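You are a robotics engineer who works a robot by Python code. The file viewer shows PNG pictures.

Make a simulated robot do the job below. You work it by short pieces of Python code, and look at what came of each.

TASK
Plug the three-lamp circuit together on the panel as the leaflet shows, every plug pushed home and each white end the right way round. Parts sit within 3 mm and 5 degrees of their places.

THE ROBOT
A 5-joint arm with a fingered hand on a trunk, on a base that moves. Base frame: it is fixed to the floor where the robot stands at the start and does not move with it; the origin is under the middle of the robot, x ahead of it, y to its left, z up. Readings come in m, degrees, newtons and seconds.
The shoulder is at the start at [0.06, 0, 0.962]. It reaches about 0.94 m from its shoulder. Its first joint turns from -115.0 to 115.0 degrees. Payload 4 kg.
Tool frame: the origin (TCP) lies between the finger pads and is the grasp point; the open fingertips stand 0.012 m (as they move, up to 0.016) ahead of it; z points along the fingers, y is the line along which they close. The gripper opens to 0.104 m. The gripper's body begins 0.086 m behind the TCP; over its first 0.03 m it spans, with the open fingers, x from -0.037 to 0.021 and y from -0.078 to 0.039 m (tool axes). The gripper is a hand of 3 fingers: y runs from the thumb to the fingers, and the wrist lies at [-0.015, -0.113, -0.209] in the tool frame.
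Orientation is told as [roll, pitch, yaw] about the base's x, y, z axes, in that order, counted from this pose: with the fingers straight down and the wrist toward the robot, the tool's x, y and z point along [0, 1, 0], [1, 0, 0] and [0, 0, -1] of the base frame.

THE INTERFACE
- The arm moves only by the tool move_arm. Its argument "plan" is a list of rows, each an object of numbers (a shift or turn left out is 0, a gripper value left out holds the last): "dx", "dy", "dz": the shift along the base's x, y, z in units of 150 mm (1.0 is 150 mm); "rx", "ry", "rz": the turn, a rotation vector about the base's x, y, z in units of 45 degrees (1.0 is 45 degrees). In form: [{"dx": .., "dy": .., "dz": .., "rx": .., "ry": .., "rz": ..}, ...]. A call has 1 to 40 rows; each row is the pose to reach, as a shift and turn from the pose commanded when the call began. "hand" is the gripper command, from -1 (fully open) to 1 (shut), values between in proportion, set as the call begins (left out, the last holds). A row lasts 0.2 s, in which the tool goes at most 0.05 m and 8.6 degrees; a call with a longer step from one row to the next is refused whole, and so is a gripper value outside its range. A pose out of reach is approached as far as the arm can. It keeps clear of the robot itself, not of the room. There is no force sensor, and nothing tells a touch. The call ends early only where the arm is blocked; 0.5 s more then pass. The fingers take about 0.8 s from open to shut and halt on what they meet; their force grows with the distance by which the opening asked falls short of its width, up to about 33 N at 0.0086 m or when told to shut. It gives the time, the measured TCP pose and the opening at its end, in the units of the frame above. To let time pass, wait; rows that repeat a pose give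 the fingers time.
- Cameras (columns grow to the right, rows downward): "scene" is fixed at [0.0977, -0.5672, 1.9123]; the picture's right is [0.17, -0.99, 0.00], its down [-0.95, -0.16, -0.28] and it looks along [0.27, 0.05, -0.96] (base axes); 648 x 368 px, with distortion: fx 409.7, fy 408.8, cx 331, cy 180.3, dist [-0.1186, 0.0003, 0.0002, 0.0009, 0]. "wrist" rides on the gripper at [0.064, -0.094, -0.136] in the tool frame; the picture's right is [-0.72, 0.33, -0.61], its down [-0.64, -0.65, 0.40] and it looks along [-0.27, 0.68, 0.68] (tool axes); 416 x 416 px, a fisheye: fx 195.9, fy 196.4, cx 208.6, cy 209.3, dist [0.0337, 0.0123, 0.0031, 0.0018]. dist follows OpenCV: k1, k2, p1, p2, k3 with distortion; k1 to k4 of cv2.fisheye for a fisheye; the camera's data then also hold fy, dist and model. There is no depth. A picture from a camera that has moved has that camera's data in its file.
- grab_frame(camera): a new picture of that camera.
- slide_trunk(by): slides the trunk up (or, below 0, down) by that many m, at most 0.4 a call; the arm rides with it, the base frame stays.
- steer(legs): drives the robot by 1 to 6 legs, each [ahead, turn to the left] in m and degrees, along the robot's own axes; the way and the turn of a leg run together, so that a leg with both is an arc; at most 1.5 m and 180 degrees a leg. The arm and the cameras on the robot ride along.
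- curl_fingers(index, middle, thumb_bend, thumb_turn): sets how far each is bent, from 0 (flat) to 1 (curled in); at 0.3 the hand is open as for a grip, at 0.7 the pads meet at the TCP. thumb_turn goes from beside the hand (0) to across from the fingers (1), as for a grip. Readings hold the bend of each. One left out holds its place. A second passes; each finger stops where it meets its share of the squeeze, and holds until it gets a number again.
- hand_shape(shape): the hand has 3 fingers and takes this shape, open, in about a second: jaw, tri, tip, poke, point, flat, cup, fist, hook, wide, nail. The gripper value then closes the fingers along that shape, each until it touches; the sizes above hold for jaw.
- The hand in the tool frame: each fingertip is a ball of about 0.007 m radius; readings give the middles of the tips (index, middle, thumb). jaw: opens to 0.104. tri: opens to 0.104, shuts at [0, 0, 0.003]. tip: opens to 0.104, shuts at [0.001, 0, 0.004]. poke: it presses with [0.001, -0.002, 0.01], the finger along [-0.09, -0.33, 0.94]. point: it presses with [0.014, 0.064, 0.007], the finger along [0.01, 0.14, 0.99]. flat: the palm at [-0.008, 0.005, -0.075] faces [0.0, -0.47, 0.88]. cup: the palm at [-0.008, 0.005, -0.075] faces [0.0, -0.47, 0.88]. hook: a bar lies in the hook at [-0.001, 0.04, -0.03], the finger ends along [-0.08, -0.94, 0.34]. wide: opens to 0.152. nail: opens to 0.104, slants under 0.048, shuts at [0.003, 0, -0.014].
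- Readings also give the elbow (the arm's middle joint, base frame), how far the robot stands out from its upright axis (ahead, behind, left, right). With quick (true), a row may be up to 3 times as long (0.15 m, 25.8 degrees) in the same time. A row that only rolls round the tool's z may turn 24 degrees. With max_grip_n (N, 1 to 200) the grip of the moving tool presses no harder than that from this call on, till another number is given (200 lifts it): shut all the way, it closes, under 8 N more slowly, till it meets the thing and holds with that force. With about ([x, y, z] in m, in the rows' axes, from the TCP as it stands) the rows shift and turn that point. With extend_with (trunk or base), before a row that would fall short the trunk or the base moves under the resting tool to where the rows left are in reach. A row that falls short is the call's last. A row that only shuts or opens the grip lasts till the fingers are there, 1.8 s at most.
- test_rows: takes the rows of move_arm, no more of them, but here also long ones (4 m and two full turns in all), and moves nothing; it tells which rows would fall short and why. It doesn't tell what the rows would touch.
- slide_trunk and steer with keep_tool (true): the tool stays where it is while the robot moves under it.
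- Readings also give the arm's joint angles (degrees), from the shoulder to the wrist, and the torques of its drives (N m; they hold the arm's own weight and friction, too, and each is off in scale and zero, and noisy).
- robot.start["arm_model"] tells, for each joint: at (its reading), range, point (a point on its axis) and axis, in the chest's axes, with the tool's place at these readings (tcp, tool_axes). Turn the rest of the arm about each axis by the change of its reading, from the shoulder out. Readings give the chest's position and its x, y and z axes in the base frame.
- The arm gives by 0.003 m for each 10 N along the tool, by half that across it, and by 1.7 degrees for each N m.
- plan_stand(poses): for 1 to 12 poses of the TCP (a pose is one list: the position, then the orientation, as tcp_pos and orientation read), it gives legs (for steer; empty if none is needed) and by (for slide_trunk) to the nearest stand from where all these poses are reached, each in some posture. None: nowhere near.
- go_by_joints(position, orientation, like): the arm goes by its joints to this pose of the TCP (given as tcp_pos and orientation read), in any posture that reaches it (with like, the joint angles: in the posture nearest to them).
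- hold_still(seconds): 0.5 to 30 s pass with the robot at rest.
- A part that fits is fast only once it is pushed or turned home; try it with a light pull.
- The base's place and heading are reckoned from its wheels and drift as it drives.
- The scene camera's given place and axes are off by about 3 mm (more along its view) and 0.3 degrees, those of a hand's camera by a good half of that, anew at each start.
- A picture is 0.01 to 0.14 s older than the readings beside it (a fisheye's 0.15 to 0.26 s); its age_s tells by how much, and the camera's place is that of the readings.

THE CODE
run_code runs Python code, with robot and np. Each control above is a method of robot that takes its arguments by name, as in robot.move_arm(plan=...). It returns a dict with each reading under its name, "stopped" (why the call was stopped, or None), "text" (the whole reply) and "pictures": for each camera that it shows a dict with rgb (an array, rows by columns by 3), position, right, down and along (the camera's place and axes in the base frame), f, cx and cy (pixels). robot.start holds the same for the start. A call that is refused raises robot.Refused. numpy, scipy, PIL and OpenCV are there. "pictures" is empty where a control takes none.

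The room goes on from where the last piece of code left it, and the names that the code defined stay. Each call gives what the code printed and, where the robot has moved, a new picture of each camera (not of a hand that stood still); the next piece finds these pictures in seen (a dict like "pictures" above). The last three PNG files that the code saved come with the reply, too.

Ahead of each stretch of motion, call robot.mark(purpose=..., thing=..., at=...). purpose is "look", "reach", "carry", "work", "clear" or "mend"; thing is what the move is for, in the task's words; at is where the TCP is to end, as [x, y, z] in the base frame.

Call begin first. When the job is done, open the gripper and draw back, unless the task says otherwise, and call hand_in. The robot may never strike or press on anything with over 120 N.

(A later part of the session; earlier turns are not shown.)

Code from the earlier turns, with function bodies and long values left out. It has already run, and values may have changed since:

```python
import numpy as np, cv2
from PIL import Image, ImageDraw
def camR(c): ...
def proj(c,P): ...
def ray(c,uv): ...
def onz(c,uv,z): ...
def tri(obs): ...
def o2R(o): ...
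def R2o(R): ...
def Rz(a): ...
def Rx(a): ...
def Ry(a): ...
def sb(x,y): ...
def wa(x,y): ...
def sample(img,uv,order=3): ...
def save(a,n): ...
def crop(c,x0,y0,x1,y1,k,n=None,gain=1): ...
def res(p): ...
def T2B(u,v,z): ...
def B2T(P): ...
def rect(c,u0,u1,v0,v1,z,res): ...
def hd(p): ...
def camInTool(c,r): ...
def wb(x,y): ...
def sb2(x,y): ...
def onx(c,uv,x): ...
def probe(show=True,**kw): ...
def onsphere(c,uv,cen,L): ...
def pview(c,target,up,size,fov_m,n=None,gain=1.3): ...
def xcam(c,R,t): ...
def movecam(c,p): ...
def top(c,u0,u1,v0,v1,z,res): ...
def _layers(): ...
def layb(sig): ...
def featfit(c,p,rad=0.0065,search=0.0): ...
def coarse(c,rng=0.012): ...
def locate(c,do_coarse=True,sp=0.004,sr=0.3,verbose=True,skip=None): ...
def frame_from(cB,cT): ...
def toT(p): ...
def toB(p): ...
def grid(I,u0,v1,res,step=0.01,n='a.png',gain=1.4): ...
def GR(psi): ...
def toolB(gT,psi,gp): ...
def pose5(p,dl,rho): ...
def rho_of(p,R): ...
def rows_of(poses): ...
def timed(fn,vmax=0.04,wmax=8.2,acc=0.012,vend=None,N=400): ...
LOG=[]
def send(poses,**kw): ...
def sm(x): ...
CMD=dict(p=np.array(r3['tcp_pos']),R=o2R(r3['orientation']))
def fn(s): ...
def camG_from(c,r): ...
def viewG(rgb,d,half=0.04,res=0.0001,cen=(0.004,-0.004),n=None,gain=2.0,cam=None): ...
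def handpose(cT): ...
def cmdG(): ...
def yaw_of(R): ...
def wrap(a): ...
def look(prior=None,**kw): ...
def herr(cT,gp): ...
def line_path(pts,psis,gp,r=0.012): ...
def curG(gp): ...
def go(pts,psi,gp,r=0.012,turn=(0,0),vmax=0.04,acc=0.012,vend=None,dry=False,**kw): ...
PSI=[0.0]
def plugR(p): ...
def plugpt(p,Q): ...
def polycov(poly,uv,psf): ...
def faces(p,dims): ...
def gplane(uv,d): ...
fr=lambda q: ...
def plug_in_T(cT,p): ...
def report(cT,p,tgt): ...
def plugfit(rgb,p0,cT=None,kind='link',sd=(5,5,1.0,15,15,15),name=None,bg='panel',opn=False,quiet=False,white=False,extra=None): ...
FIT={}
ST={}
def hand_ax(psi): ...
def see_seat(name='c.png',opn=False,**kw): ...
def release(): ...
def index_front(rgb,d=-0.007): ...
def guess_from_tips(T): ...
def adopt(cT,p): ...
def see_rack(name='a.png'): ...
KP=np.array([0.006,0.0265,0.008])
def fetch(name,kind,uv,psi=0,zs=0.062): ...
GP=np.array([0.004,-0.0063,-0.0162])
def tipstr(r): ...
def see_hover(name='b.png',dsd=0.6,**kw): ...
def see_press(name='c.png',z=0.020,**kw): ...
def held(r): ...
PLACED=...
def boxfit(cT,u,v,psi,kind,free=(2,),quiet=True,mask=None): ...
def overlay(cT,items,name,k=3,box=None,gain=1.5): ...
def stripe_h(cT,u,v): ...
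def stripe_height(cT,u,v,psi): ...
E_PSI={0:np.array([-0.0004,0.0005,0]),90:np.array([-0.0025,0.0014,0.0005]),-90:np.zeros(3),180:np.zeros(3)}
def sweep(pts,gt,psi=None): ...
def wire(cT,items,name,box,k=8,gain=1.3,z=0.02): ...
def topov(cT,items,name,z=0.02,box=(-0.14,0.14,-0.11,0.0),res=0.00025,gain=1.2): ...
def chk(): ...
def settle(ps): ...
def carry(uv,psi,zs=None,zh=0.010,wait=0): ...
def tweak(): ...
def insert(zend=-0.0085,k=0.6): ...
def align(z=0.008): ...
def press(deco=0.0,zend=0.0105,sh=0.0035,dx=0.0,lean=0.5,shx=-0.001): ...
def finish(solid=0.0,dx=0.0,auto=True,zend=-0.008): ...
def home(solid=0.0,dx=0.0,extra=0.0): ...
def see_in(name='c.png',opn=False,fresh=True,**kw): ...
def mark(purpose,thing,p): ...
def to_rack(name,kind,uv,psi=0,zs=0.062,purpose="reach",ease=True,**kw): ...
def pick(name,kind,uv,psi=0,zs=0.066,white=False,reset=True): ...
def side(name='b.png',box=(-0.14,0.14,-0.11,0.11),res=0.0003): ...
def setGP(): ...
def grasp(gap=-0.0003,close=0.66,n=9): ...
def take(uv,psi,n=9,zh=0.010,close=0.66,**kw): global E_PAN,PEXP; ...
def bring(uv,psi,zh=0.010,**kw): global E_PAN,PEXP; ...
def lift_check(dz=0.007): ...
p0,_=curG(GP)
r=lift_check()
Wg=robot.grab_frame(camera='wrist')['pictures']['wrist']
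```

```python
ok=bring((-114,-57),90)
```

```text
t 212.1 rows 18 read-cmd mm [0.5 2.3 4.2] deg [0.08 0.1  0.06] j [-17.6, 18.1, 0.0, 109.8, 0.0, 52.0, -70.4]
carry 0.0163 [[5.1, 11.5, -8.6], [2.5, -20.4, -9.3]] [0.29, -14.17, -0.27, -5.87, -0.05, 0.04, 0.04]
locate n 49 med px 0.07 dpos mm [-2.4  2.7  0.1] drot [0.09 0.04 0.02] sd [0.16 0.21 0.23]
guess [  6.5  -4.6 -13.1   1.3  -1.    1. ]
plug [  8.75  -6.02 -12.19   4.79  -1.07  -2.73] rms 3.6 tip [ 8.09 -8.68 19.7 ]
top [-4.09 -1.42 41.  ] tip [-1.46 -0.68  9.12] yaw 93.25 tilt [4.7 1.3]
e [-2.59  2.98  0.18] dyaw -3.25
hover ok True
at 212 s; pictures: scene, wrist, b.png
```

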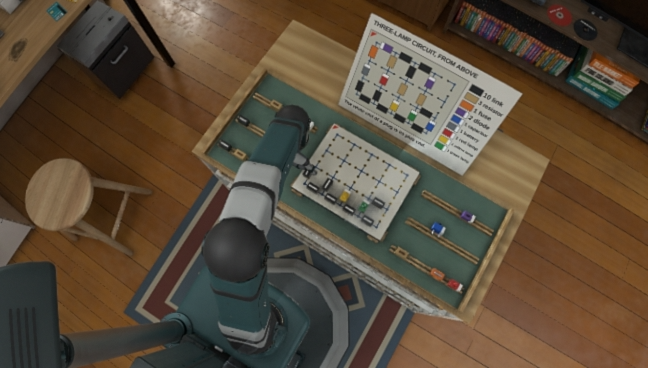

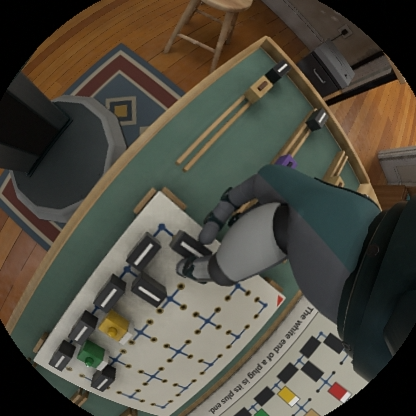

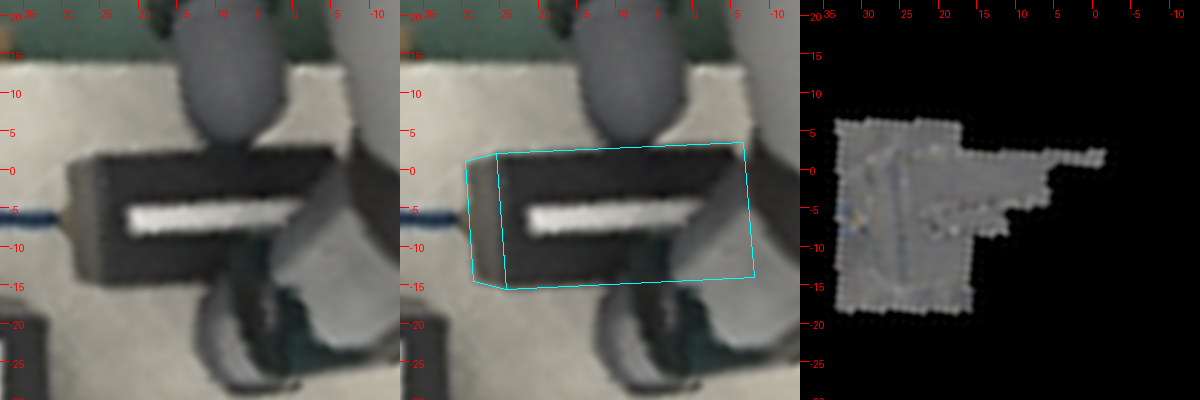

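```python
def finish(solid=0.0,dx=0.0,auto=True,zend=-0.008,k=0.85,extra=0.0):
    tweak(); r=insert(zend=zend,k=k); a,b=see_in('a.png')
    X,Hh=hand_ax(ST['psi1'])
    ok=abs(b@X)<0.0022 and abs(b@Hh)<0.0016 and a[2]<0.0288 and FIT['rms']<10 and abs(a@Hh)<0.0045
    print('pins in',ok)
    if ok and auto: return home(solid,dx,extra)
    return False
def home(solid=0.0,dx=0.0,extra=0.0,sh=0.007):
    r=robot.curl_fingers(thumb_bend=0.48); print('open',r['grip_width'],tipstr(r))
    i=hd(r['fingertips'])[0]
    ST['solid']=solid; KP[1]=0.0265+0.6*(i[1]-0.0135); KP[0]=i[0]+0.0007; KP[2]=0.008+0.6*(i[2]+0.007)
    e=herr(ST['cs'],ST['gt'])[0]; ST['e']=0.5*(ST['e']+e); ST['e'][2]=0
    r=press(deco=solid,zend=0.0105+solid-extra,dx=dx,sh=sh,shx=-0.0015)
    a=see_press()
    return True
finish()
```

```text
t 213.8 rows 8 read-cmd mm [-1.6  0.8  4.7] deg [ 0.16 -0.01 -0.02] j [-16.9, 19.8, 0.0, 110.4, 0.0, 49.7, -67.7]
insert 0.0171 [[5.8, 10.9, -11.7], [2.8, -21.1, -9.9]] dtq [-0.4  2.1  0.2  2.2  0.   0.1  0. ]
locate n 50 med px 0.07 dpos mm [-2.6  2.5  0.7] drot [ 0.09  0.02 -0.16] sd [0.15 0.18 0.2 ]
plug [  8.2   -7.27 -12.41   0.26  -1.19  -2.8 ] rms 7.0 tip [ 7.53 -7.4  19.58]
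top [ 1.   -0.26 24.71] tip [ 1.15  0.45 -7.28] yaw 89.88 tilt [0.3 1.3]
hand e [-2.46  2.7   0.79] [ 0.09  0.02 -0.16]
pins in True
open 0.0351 [[5.8, 10.2, -12.7], [4.2, -37.9, -24.4]]
t 217.0 rows 11 read-cmd mm [-0.2 -0.1  6.3] deg [ 0.4  0.2 -0.2] j [-14.1, 17.7, 0.0, 112.5, 0.0, 49.4, -73.2]
press [[5.7, 8.5, -18.4], [2.3, -31.5, -19.1]] dtq [-0.8  5.2  0.   3.7  0.  -0.3  0.1]
locate n 46 med px 0.07 dpos mm [-1.7 -0.4 -1.7] drot [ 0.42  0.12 -0.22] sd [0.15 0.17 0.21]
plug [ 4.81 21.08  2.93  2.72  2.03 -0.86] rms 5.2 tip [ 5.93 19.55 34.87]
top [-1.84  2.03 14.93] tip [ -0.39   1.14 -17.02] yaw 90.63 tilt [ 2.6 -1.6]
hand e [-1.8  1.9  2.8] [ 0.42  0.12 -0.22] KP [-5.3  0.4 13.3] top z by parallax 21.5
at 217 s; pictures: scene, wrist, a.png, c.png
```

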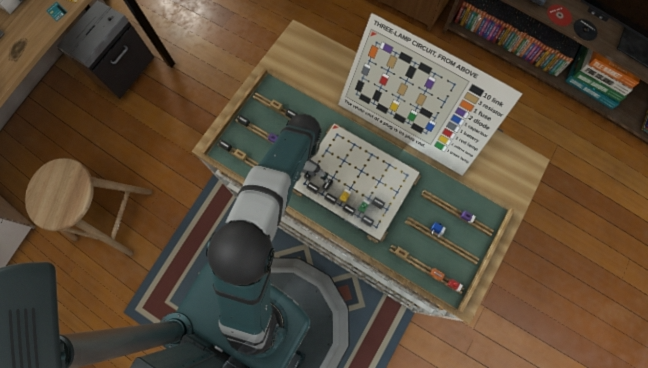

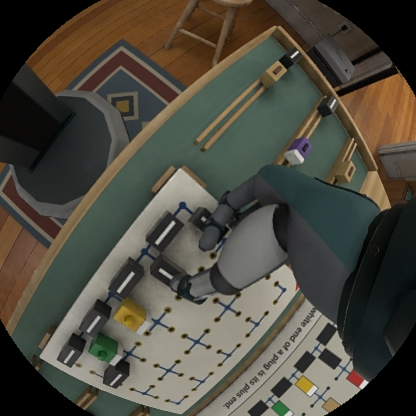

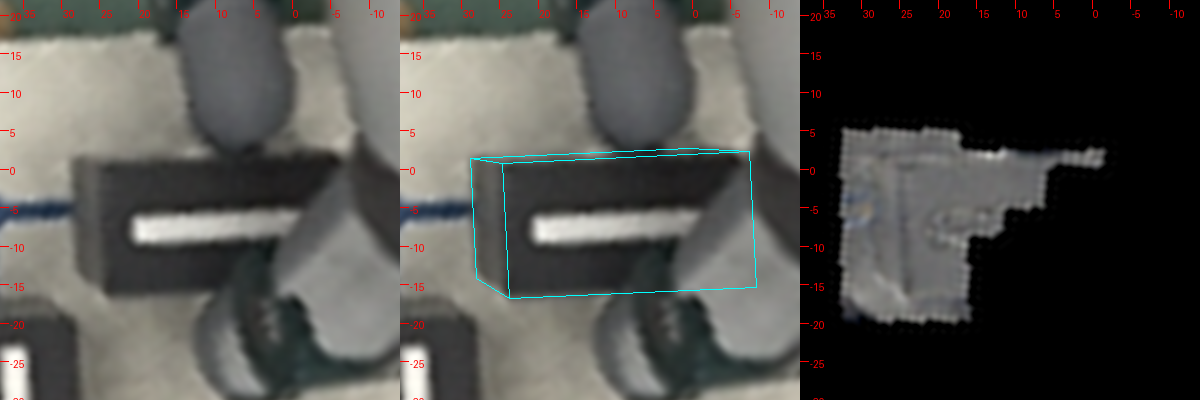

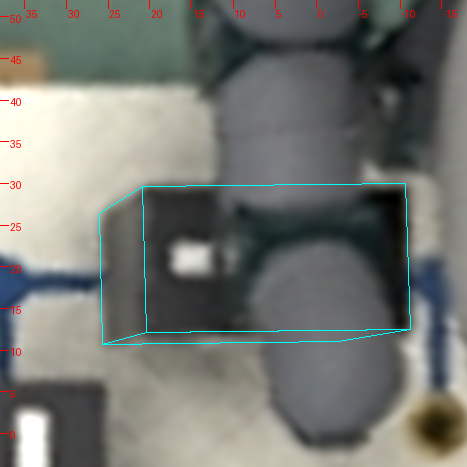

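```python
PLACED.append(('link',-114,-57,90))
def tview(cT,u,v,z=0.02,half=0.03,res=0.0001,gain=1.3,psi=90):
    I=top(cT,u*1e-3-half,u*1e-3+half,v*1e-3-half,v*1e-3+half,z,res); J=Image.fromarray(np.clip(I*gain,0,255).astype(np.uint8)); D=ImageDraw.Draw(J)
    V=boxfit(cT,u,v,psi,'x'); V[:4,2]=0.02
    def px(P):
        q=onz(cT,proj(cT,P),z); return [((a[0]-u*1e-3+half)/res,(v*1e-3+half-a[1])/res) for a in q]
    for a in px(V[:4]): D.ellipse([a[0]-3,a[1]-3,a[0]+3,a[1]+3],fill='red')
    for a in px(V[4:]): D.ellipse([a[0]-3,a[1]-3,a[0]+3,a[1]+3],fill='cyan')
    return J
def hcat(ims,name):
    J=Image.new('RGB',(sum(i.width for i in ims),max(i.height for i in ims))); x=0
    for i in ims: J.paste(i,(x,0)); x+=i.width
    J.save(name)
hcat([tview(ST['ch'],0,-57),tview(ST['ch'],57,-57)],'a.png')
hcat([tview(ST['cp'],0,-57),tview(ST['cp'],57,-57)],'b.png')
print(ST['ch']['position'],ST['cp']['position'])
```

```text
[-0.1299 -0.1143  0.1945] [-0.1011 -0.1157  0.1831]
at 217 s; pictures: a.png, b.png
```

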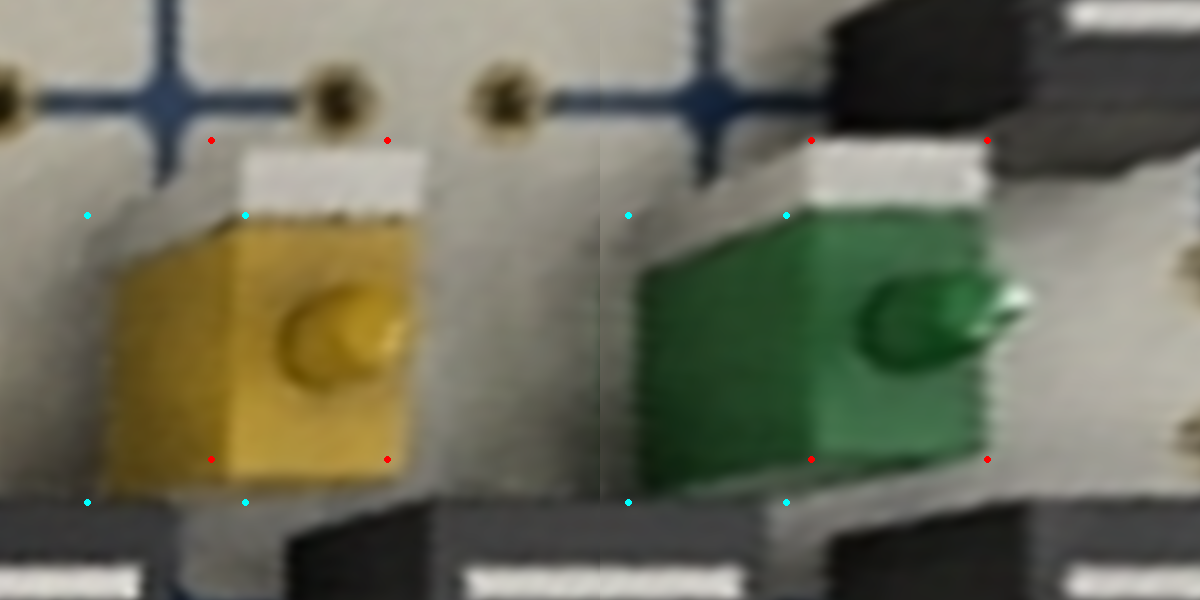

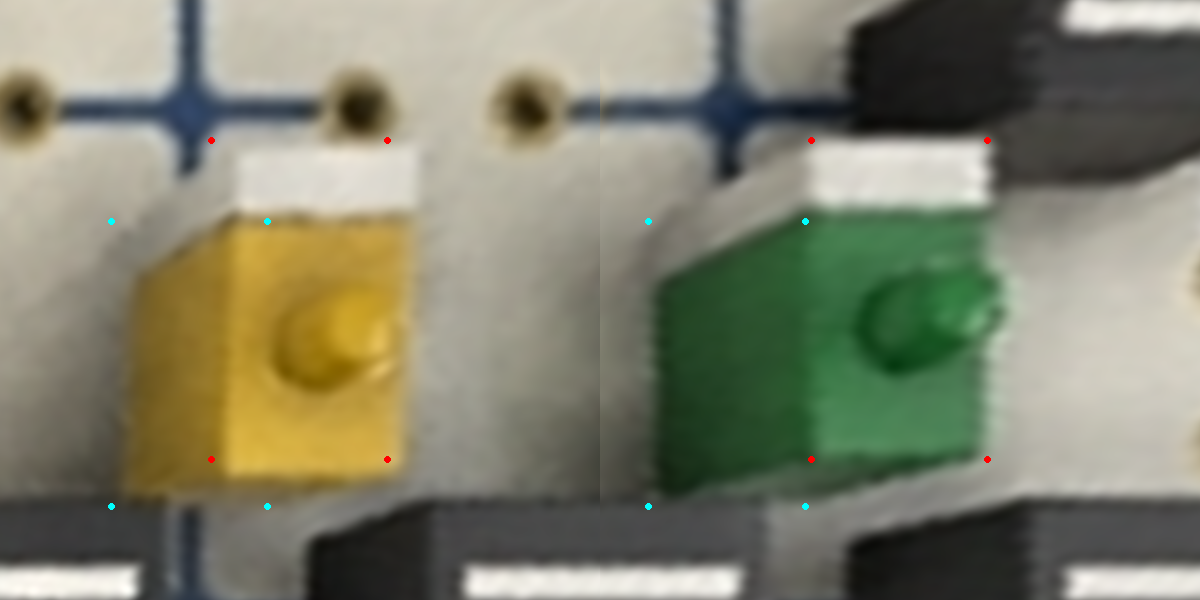

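```python
ST.update(name='yellow lamp',kind='lamp',tgt=np.array([0,-0.057,0.]),psi1=90,mend=True)
BULB=np.array([0.0,-0.0598,0.032])
p,_=curG(KP); e=np.array([-0.0026,0.0026,0]); t=BULB-e+[0,0,0.004]
mark("mend","yellow lamp (press home)",toolB(t,90,KP)[0])
ps=go([[p[0]+0.003,p[1],0.043],[t[0],t[1],0.043],t],90,KP,r=[0.014,0.006],acc=0.01,dry=True)
r=send(settle(ps)); PSI[0]=90; ST['tips']=hd(r['fingertips']); print(tipstr(r),r['joint torques']); ST['tq']=np.array(r['joint torques'])
W,c,cT=look(); R,tt=handpose(cT); print('KP',KP*1e3,'bulb in G',np.round(R.T@(BULB-tt)*1e3,1),'e',np.round(herr(cT,KP)[0]*1e3,1))
viewG(W['rgb'],KP[2]-0.0075,half=0.028,res=0.00008,cen=(0.008,0.022),n='a.png',gain=1.6)
```

```text
t 219.1 rows 10 read-cmd mm [-0.7  0.7  3.1] deg [ 0.32 -0.   -0.06] j [1.9, 12.6, 0.0, 115.5, 0.0, 51.6, -89.2]
[[5.4, 10.2, -11.2], [2.3, -31.5, -19.1]] [-0.14, -12.75, -0.08, -5.48, -0.03, 0.04, 0.08]
locate n 21 med px 0.07 dpos mm [-1.3  2.2 -1. ] drot [ 0.22  0.07 -0.16] sd [0.42 0.26 0.27]
KP [ 6.5    24.5253  4.5699] bulb in G [ 6.8 25.7  7.8] e [-1.4  2.9 -0.7]
at 219 s; pictures: scene, wrist, a.png
```

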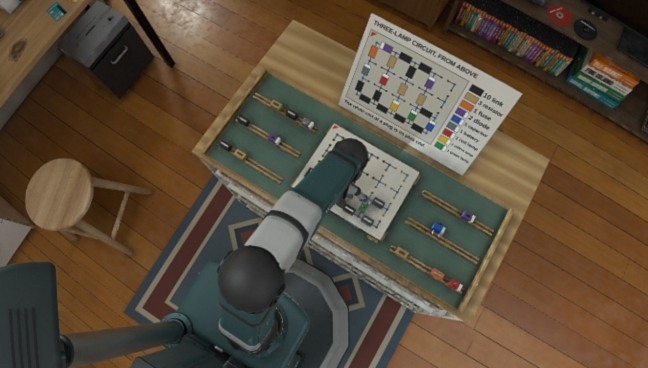

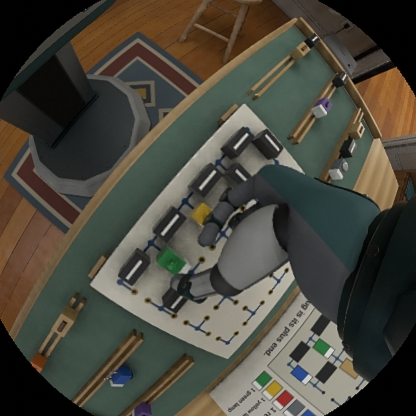

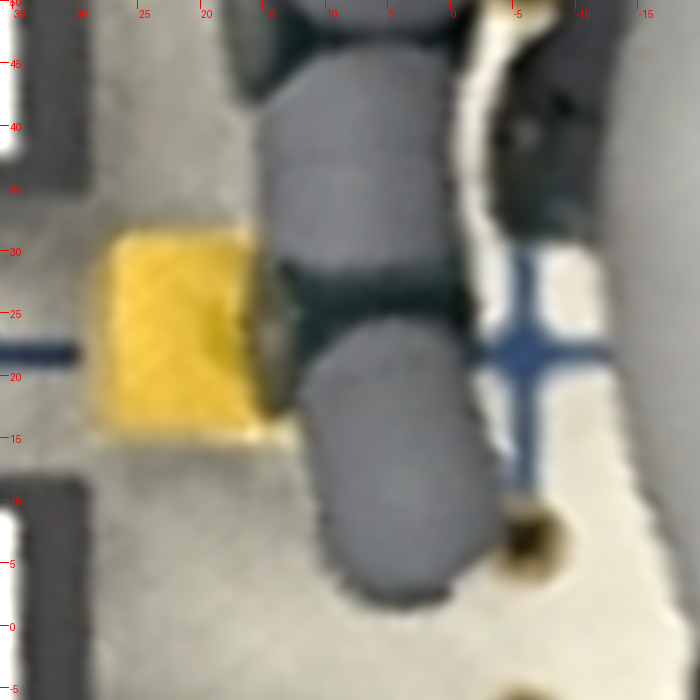

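```python
p,_=curG(KP); X,Hh=hand_ax(90); t=p+Hh*0.0018
pts=[t+[0,0,-0.003],t+Hh*0.0012+[0,0,-0.0075],t+Hh*0.003+[0,0,-0.012],t+Hh*0.005+[0,0,-0.016],t+Hh*0.0068+[0,0,-0.0195],t+Hh*0.008+[0,0,-0.022]]
mark("mend","yellow lamp (press home)",toolB(pts[-1],90,KP)[0])
r=send(settle([toolB(q,90,KP) for q in pts]),max_grip_n=200); print(tipstr(r),'dtq',np.round(np.array(r['joint torques'])-ST['tq'],1))
a=see_press(); hcat([tview(ST['cp'],0,-57)],'a.png')
```

```text
t 220.8 rows 8 read-cmd mm [-0.4  1.2  8.9] deg [ 0.32 -0.   -0.16] j [0.5, 14.4, 0.0, 116.3, 0.0, 49.2, -87.7]
[[5.2, 6.6, -22.3], [2.3, -31.5, -19.1]] dtq [ 0.   6.9 -0.2  4.5 -0.  -0.1 -0. ]
locate n 23 med px 0.07 dpos mm [-3.1  1.2  0.6] drot [ 0.24  0.01 -0.26] sd [0.34 0.25 0.34]
plug [ 4.47 16.15  7.94  3.84 -4.7  -0.37] rms 5.5 tip [ 1.84 14.02 39.76]
top [-1.68 -0.33 15.46] tip [  0.46   2.42 -16.35] yaw 90.10 tilt [3.8 4.9]
hand e [-2.9  3.1  4.8] [ 0.24  0.01 -0.26] KP [-10.1  -2.3  18.8] top z by parallax 19.8
at 221 s; pictures: scene, wrist, c.png, a.png
```

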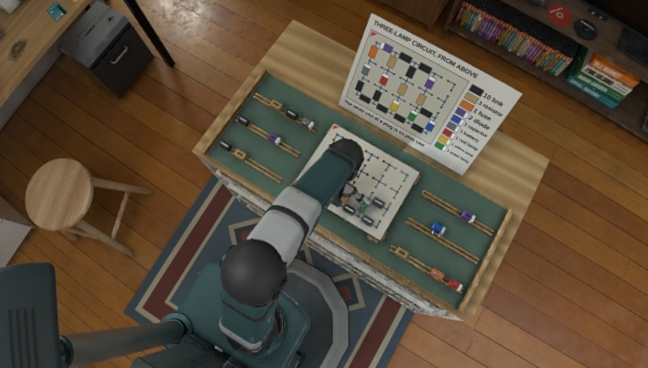

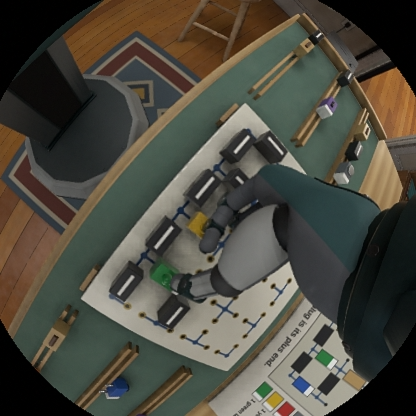

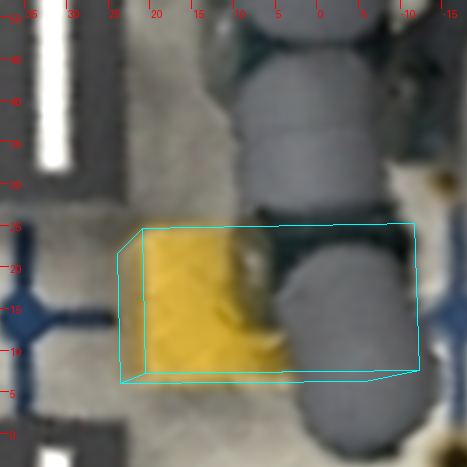

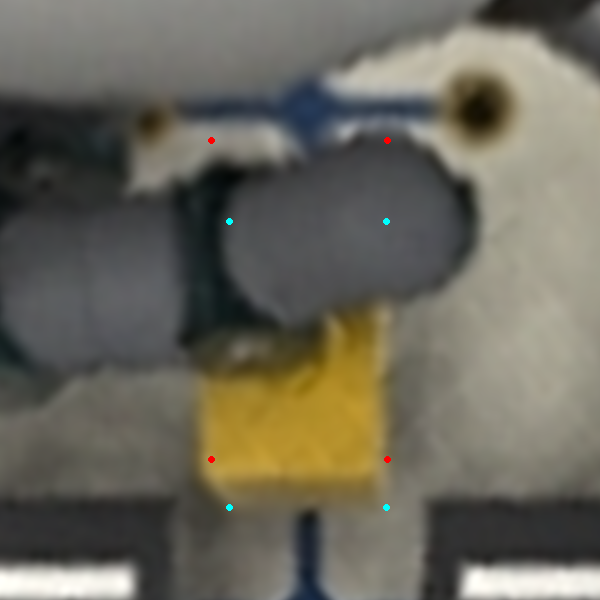

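```python
p,_=curG(KP)
pts=[p+Hh*0.0012-X*0.001+[0,0,-0.003],p+Hh*0.0025-X*0.002+[0,0,-0.006],p+Hh*0.003-X*0.0025+[0,0,-0.008]]
mark("mend","yellow lamp (press home)",toolB(pts[-1],90,KP)[0])
r=send(settle([toolB(q,90,KP) for q in pts])); print(tipstr(r),'dtq',np.round(np.array(r['joint torques'])-ST['tq'],1))
a=see_press(); hcat([tview(ST['cp'],0,-57)],'a.png')
```

```text
t 221.9 rows 5 read-cmd mm [-3.7  2.   9.7] deg [ 0.4 -0.  -0.1] j [-0.2, 15.5, 0.0, 116.1, 0.0, 48.1, -87.1]
[[6.6, 8.5, -22.1], [2.3, -31.5, -19.1]] dtq [ 3.   5.8 -0.1  4.7 -0.  -0.2 -0.2]
locate n 25 med px 0.08 dpos mm [-5.9  1.5  1.2] drot [ 0.27 -0.   -0.15] sd [0.3  0.24 0.31]
plug [ 7.45  7.86 -6.05 -0.54 -0.48  0.94] rms 8.8 tip [ 7.18  8.16 25.95]
top [ 0.72 -0.59 22.06] tip [ 0.42 -0.17 -9.94] yaw 88.91 tilt [-0.5  0.8]
hand e [-5.7  3.4  5.4] [ 0.27 -0.   -0.15] KP [-15.9   0.5  11.4] top z by parallax 20.5
at 222 s; pictures: scene, wrist, c.png, a.png
```

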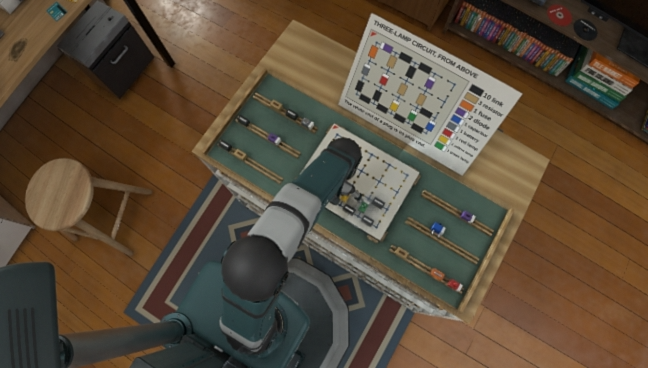

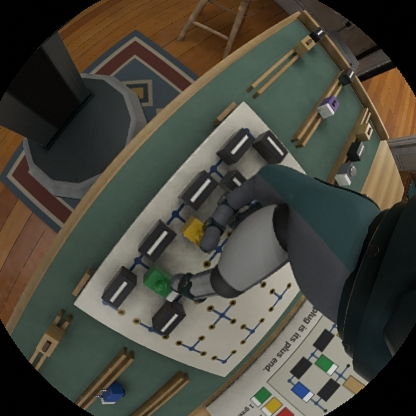

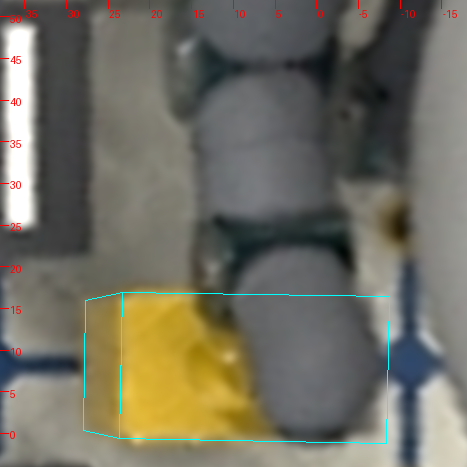

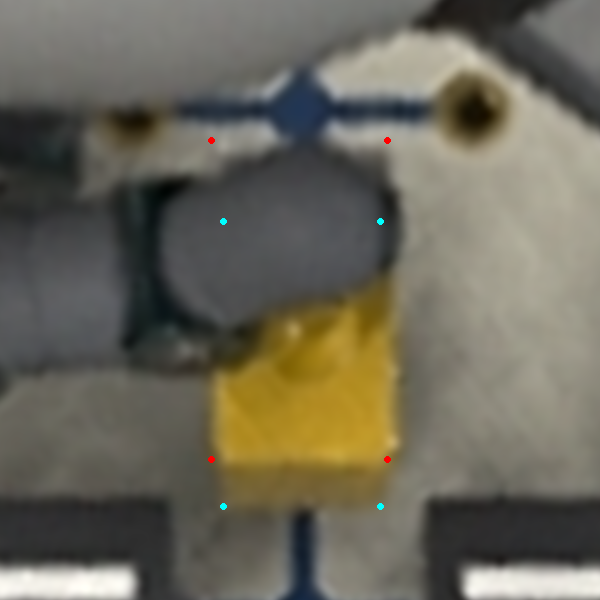

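```python
def setGP():
    i=ST['tips0'][0]; GP[1]=i[1]-0.0177; GP[2]=min(-0.015,max(-0.0170,i[2]-0.0072))
def grasp(gap=-0.0014,close=None,n=20):
    setGP(); t=ST['srcC']-[0,0,0.0003]; X,Hh=hand_ax(ST['psi0'])
    if close is None: close=float(np.clip(0.637+(ST['tips0'][0][1]-0.0091)*6.5,0.63,0.665))
    s=np.clip((ST['tips0'][0][1]-ST['tips0'][2][1]-0.0345)/0.005,0.1,1)
    ps=go([t+Hh*0.0015*s+[0,0,0.014],t+Hh*0.001*s+[0,0,0.002],t+Hh*gap],PSI[0],GP,r=[0.008,0.002],vend=lambda rem,m:0.003+0.7*rem,dry=True)
    if ST['tips0'][2][1]>-0.027:
        a=(CMD['p'],CMD['R']); ps=[(a[0]+(ps[0][0]-a[0])*0.3,a[1])]+ps
    r=send(ps,max_grip_n=n); print('down',r['grip_width'],tipstr(r)); ST['tips0']=hd(r['fingertips'])
    r=robot.curl_fingers(thumb_bend=close); print('grip %.3f'%close,r['grip_width'],tipstr(r),r['bend'])
    if r['grip_width']>0.020:
        r=robot.hold_still(seconds=0.5); print('grip+',r['grip_width'],tipstr(r),r['bend'])
    return r
def take(uv,psi,n=20,zh=0.010,close=None,**kw):
    r=grasp(n=n,close=close); r=lift_check()
    if not held(r): return False
    return bring(uv,psi,zh=zh,**kw)
def pick(name,kind,uv,psi=0,zs=0.066,white=False,reset=True):
    if reset:
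        r=to_rack(name,kind,uv,psi,zs=zs,ease=False,hand=0.97,max_grip_n=8); print(r['bend'])
        r=robot.curl_fingers(thumb_bend=0.46,thumb_turn=0.99); ST['tips0']=hd(r['fingertips']); print('open',r['grip_width'],tipstr(r))
    else: r=to_rack(name,kind,uv,psi,zs=zs)
    ST['white']=white
    p=see_rack()
    ok=FIT['rms']<9 and np.linalg.norm((ST['src']-ST['srcC'])[:2])<0.005
    i=ST['tips0'][0]*1e3; okf=8.5<i[1]<14.5 and -15.5<i[2]<-6.0 and r['grip_width']>0.0215
    print('rack ok',ok,'fingers ok',okf)
    return ok and okf
E_PSI[90]=np.array([-0.0018,0.0027,0.0])
ok=pick('resistor','res',(205,-110),reset=False)
cs=ST['cr']
hcat([tview(cs,0,-57,half=0.025),tview(cs,-57,-57,half=0.025),tview(cs,-114,-57,half=0.025)],'b.png')
```

```text
t 225.6 rows 17 read-cmd mm [ 1.5 -0.2  3.6] deg [-0.  -0.   0.2] j [32.9, 20.1, 0.0, 108.5, 0.0, 51.4, -30.5]
tips 0.0274 [[5.7, 9.5, -10.9], [2.3, -31.5, -19.1]]
locate n 39 med px 0.06 dpos mm [ 0.8  1.2 -0.4] drot [-0.11  0.03  0.13] sd [0.18 0.2  0.24]
e by panel [ 0.78  1.07 -0.4 ]
plug [  4.74 -12.3   12.5   -0.14  -0.32   0.37] rms 5.1 tip [  4.56 -12.22  44.5 ]
plug minus expected [-0.04 -0.18  0.09 -0.03 -0.29  0.24]
e by plug [ 0.74  1.19 -0.3 ]
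rack ok True fingers ok True
at 226 s; pictures: scene, wrist, a.png, b.png
```

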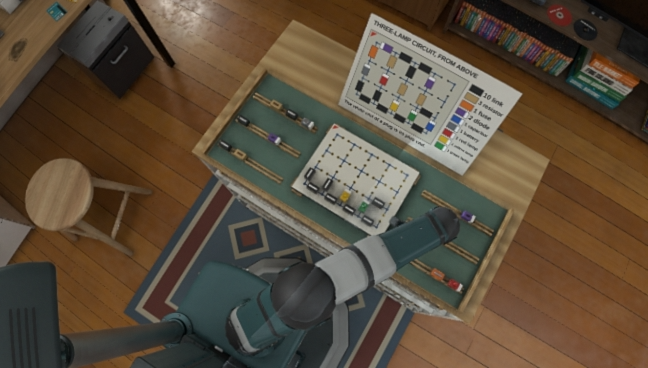

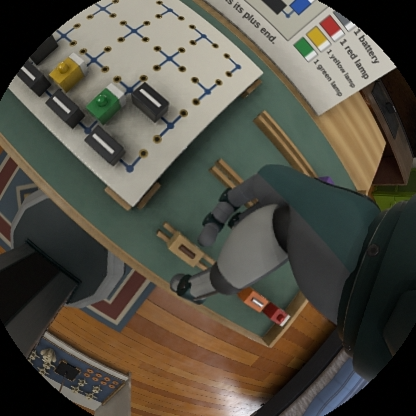

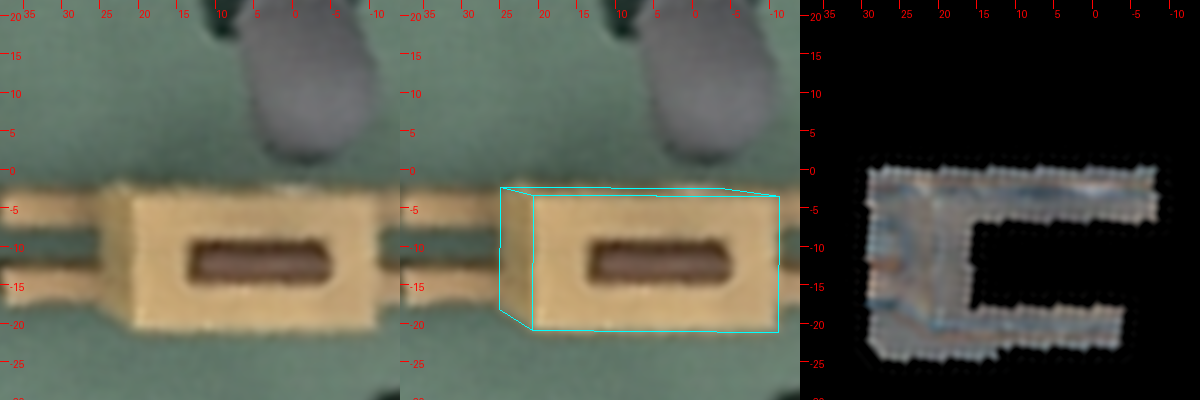

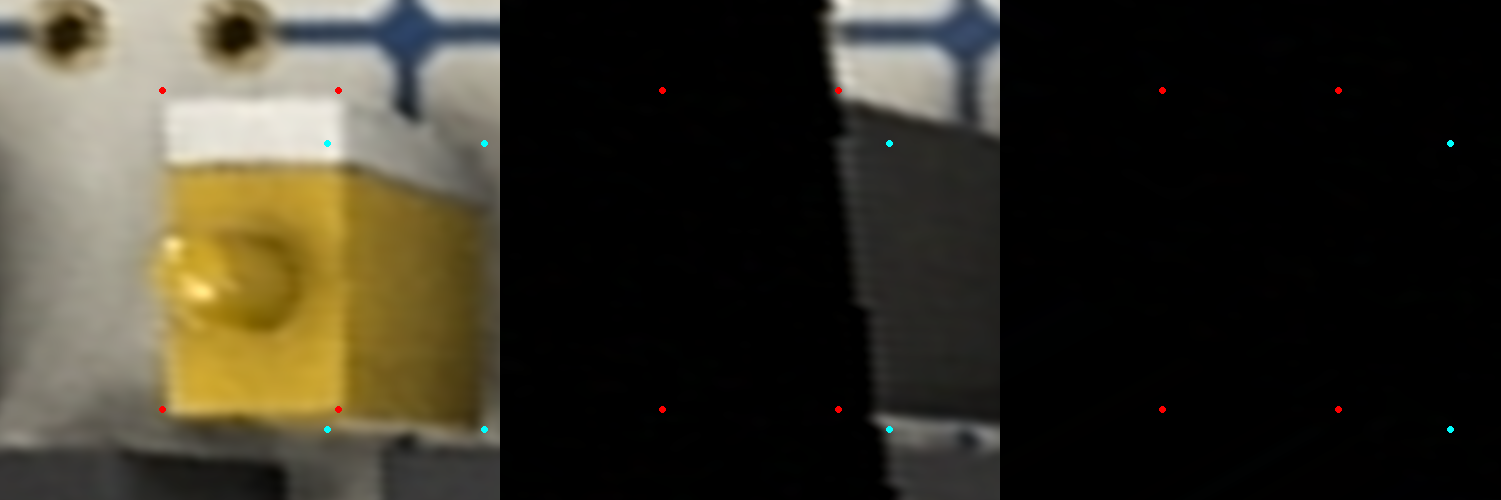

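```python
ok=take((57,0),90)
```

```text
t 226.9 rows 4 read-cmd mm [0.2 1.6 4.8] deg [ 0.  -0.   0.1] j [33.1, 22.2, 0.0, 110.9, 0.0, 46.9, -30.7]
down 0.0297 [[5.7, 9.5, -10.9], [1.4, -32.9, -21.0]]
grip 0.639 0.0192 [[5.5, 10.3, -10.9], [1.3, -25.1, -11.4]] [0.77, 1.0, 0.4, 1.0]
t 229.2 rows 3 read-cmd mm [-0.   0.4  4.1] deg [0.2 0.  0.2] j [33.2, 21.3, 0.0, 110.9, 0.0, 47.7, -30.8]
lift 0.0193 [[5.5, 10.3, -10.9], [2.1, -23.3, -12.2]] [0.77, 1.0, 0.4, 1.0]
plug [  4.21  -8.01 -13.84  -0.07  -4.62  -2.67] rms 6.1 tip [ 1.63 -7.91 18.06]
index pushed 0.9 mm held False
at 229 s; pictures: scene, wrist, c.png
```

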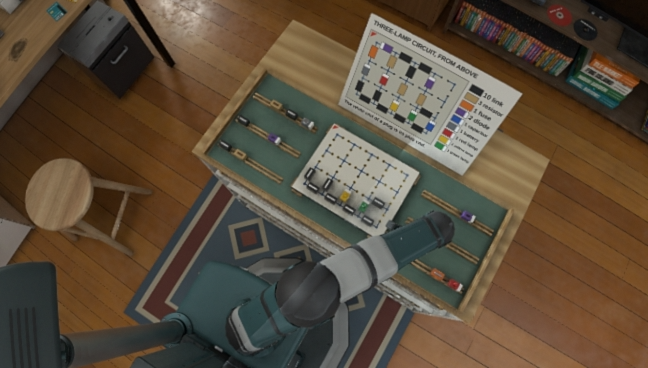

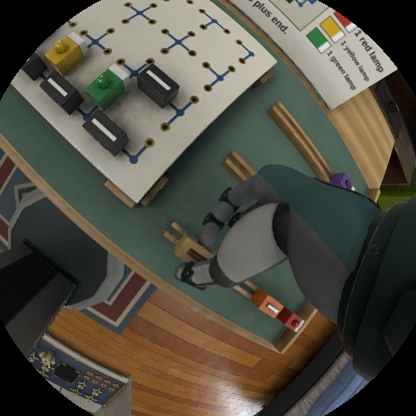

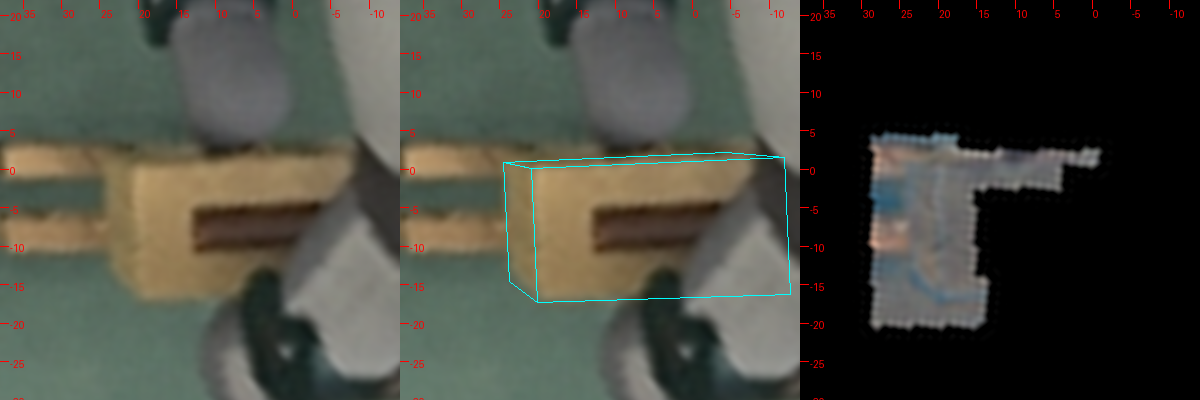

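```python
X,Hh=hand_ax(0); p0,_=curG(GP); t=ST['srcC']+Hh*(-0.001)+[0,0,0.0003]
ST['mend']=True; mark("mend","resistor",toolB(t,PSI[0],GP)[0])
r=send([toolB(p0+(t-p0)*s,PSI[0],GP) for s in(0.5,1)],max_grip_n=200); print('down',r['grip_width'],tipstr(r),r['bend'],r['joint torques'])
if r['bend'][2]<0.58:
    r=robot.curl_fingers(thumb_bend=0.635); print('grip',r['grip_width'],tipstr(r),r['bend'],r['joint torques'])
ST['mend']=False
```

```text
t 229.9 rows 2 read-cmd mm [0.2 0.7 4.9] deg [-0.1 -0.   0.1] j [33.0, 22.1, 0.0, 110.9, 0.0, 46.9, -30.6]
down 0.0195 [[5.7, 10.5, -11.9], [1.8, -23.5, -11.2]] [0.77, 1.0, 0.39, 1.0] [-0.14, -14.97, -0.09, -5.47, -0.02, -0.13, 0.05]
grip 0.0236 [[5.7, 10.5, -11.9], [0.1, -27.6, -17.3]] [0.78, 1.0, 0.38, 1.0] [0.15, -15.25, -0.35, -5.33, -0.05, -0.01, 0.04]
at 231 s; pictures: scene, wrist
```

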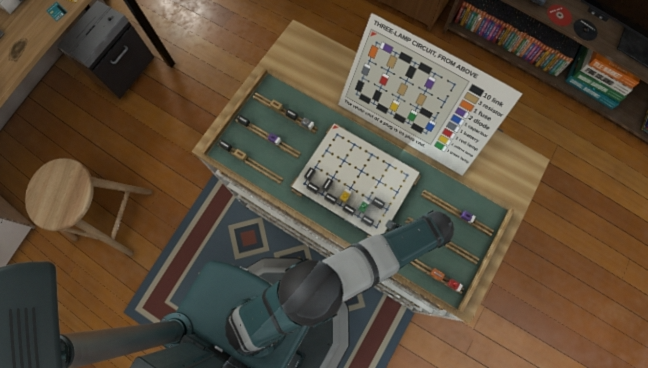

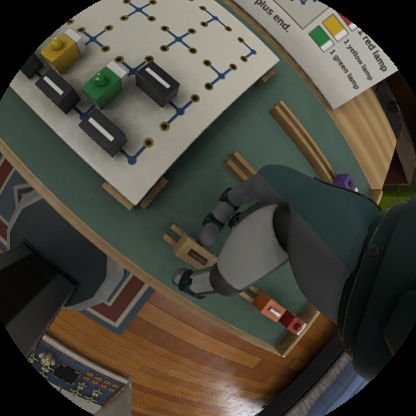

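```python
p0,_=curG(GP); t=p0-Hh*0.003+[0,0,0.0005]
r=send([toolB(t,PSI[0],GP)],max_grip_n=25); print('shift',r['grip_width'],tipstr(r),r['bend'],r['joint torques'])
r=robot.curl_fingers(thumb_bend=0.65); print('grip',r['grip_width'],tipstr(r),r['bend'],r['joint torques'])
Wg=robot.grab_frame(camera='wrist')['pictures']['wrist']
viewG(Wg['rgb'],-0.0155,half=0.03,res=0.00008,cen=(0.008,-0.006),n='a.png',gain=1.4)
```

```text
t 231.4 rows 1 read-cmd mm [-1.3  1.3  5.7] deg [ 0.2  -0.08  0.26] j [33.2, 21.7, 0.0, 111.4, 0.0, 46.8, -30.8]
shift 0.0233 [[5.7, 10.5, -11.9], [0.1, -27.6, -17.3]] [0.78, 1.0, 0.41, 1.0] [0.55, -15.35, -0.1, -4.89, -0.05, 0.09, 0.01]
grip 0.0173 [[5.8, 12.5, -6.9], [0.8, -18.9, -7.7]] [0.76, 1.0, 0.66, 1.0] [-0.42, -11.05, -0.17, -3.72, -0.05, -0.58, 0.04]
at 233 s; pictures: scene, wrist, a.png
```

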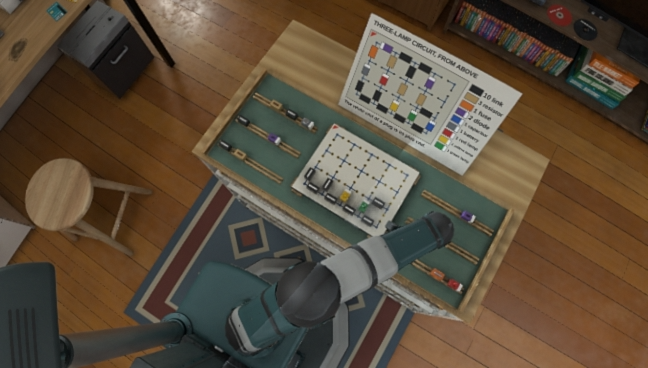

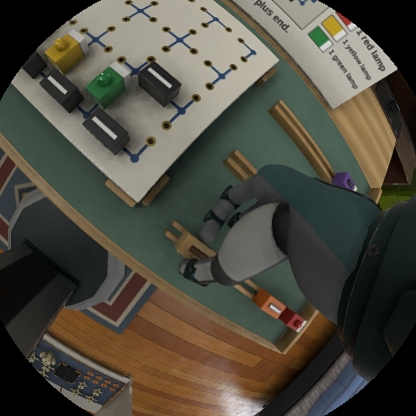

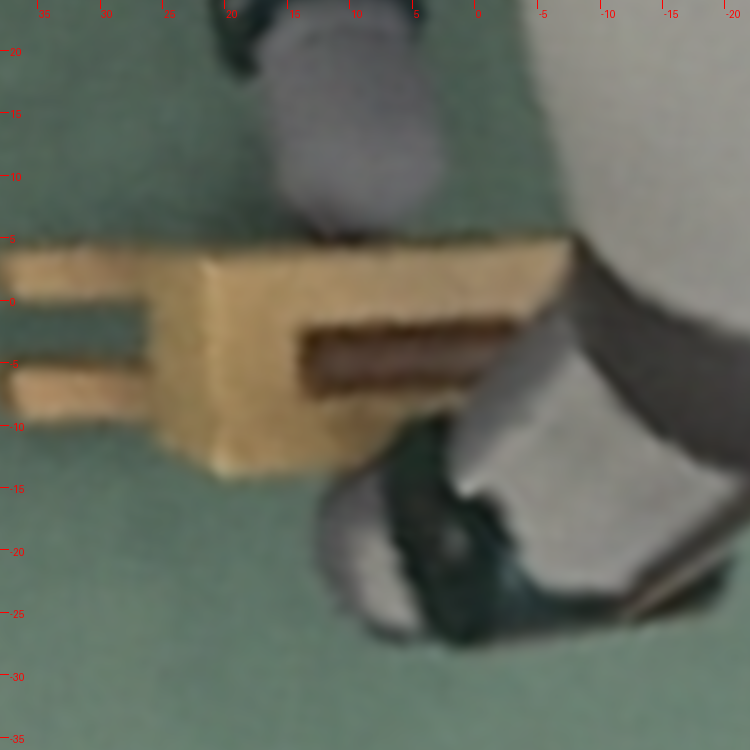

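```python
ST['tips0'][0]=[0.0057,0.0095,-0.0109]
r=lift_check()
if held(r): ok=bring((57,0),90)
```

```text
t 233.5 rows 3 read-cmd mm [0.  1.1 3.8] deg [-0.  -0.   0.2] j [33.2, 21.0, 0.0, 111.3, 0.0, 47.7, -30.9]
lift 0.017 [[5.5, 14.0, -6.0], [0.7, -17.3, -6.8]] [0.75, 1.0, 0.68, 1.0]
plug [  5.49  -3.39 -13.22   1.63  -2.1   -4.95] rms 4.6 tip [ 4.28 -4.25 18.75]
index pushed 6.7 mm held True
t 237.1 rows 18 read-cmd mm [-0.1 -1.8  3.4] deg [-0.16 -0.   -0.02] j [5.2, 22.0, 0.0, 103.9, 0.0, 54.2, -93.1]
carry 0.0166 [[6.0, 14.5, -3.5], [2.0, -17.3, -7.1]] [-0.41, -15.09, -0.17, -5.68, -0.03, 0.01, 0.08]
locate n 31 med px 0.08 dpos mm [-2.7  1.6 -0.5] drot [-0.19 -0.05 -0.11] sd [0.2  0.24 0.12]
guess [  6.5  -1.  -12.7   6.6  -1.    1. ]
plug [  5.69  -3.5  -12.59   0.1   -2.72   0.2 ] rms 6.6 tip [ 4.17 -3.55 19.37]
top [-2.15 -2.33 41.09] tip [-2.07 -0.92  9.12] yaw 90.19 tilt [0.1 2.5]
e [-2.45  1.   -0.68] dyaw -0.19
hover ok True
at 237 s; pictures: scene, wrist, c.png, b.png
```

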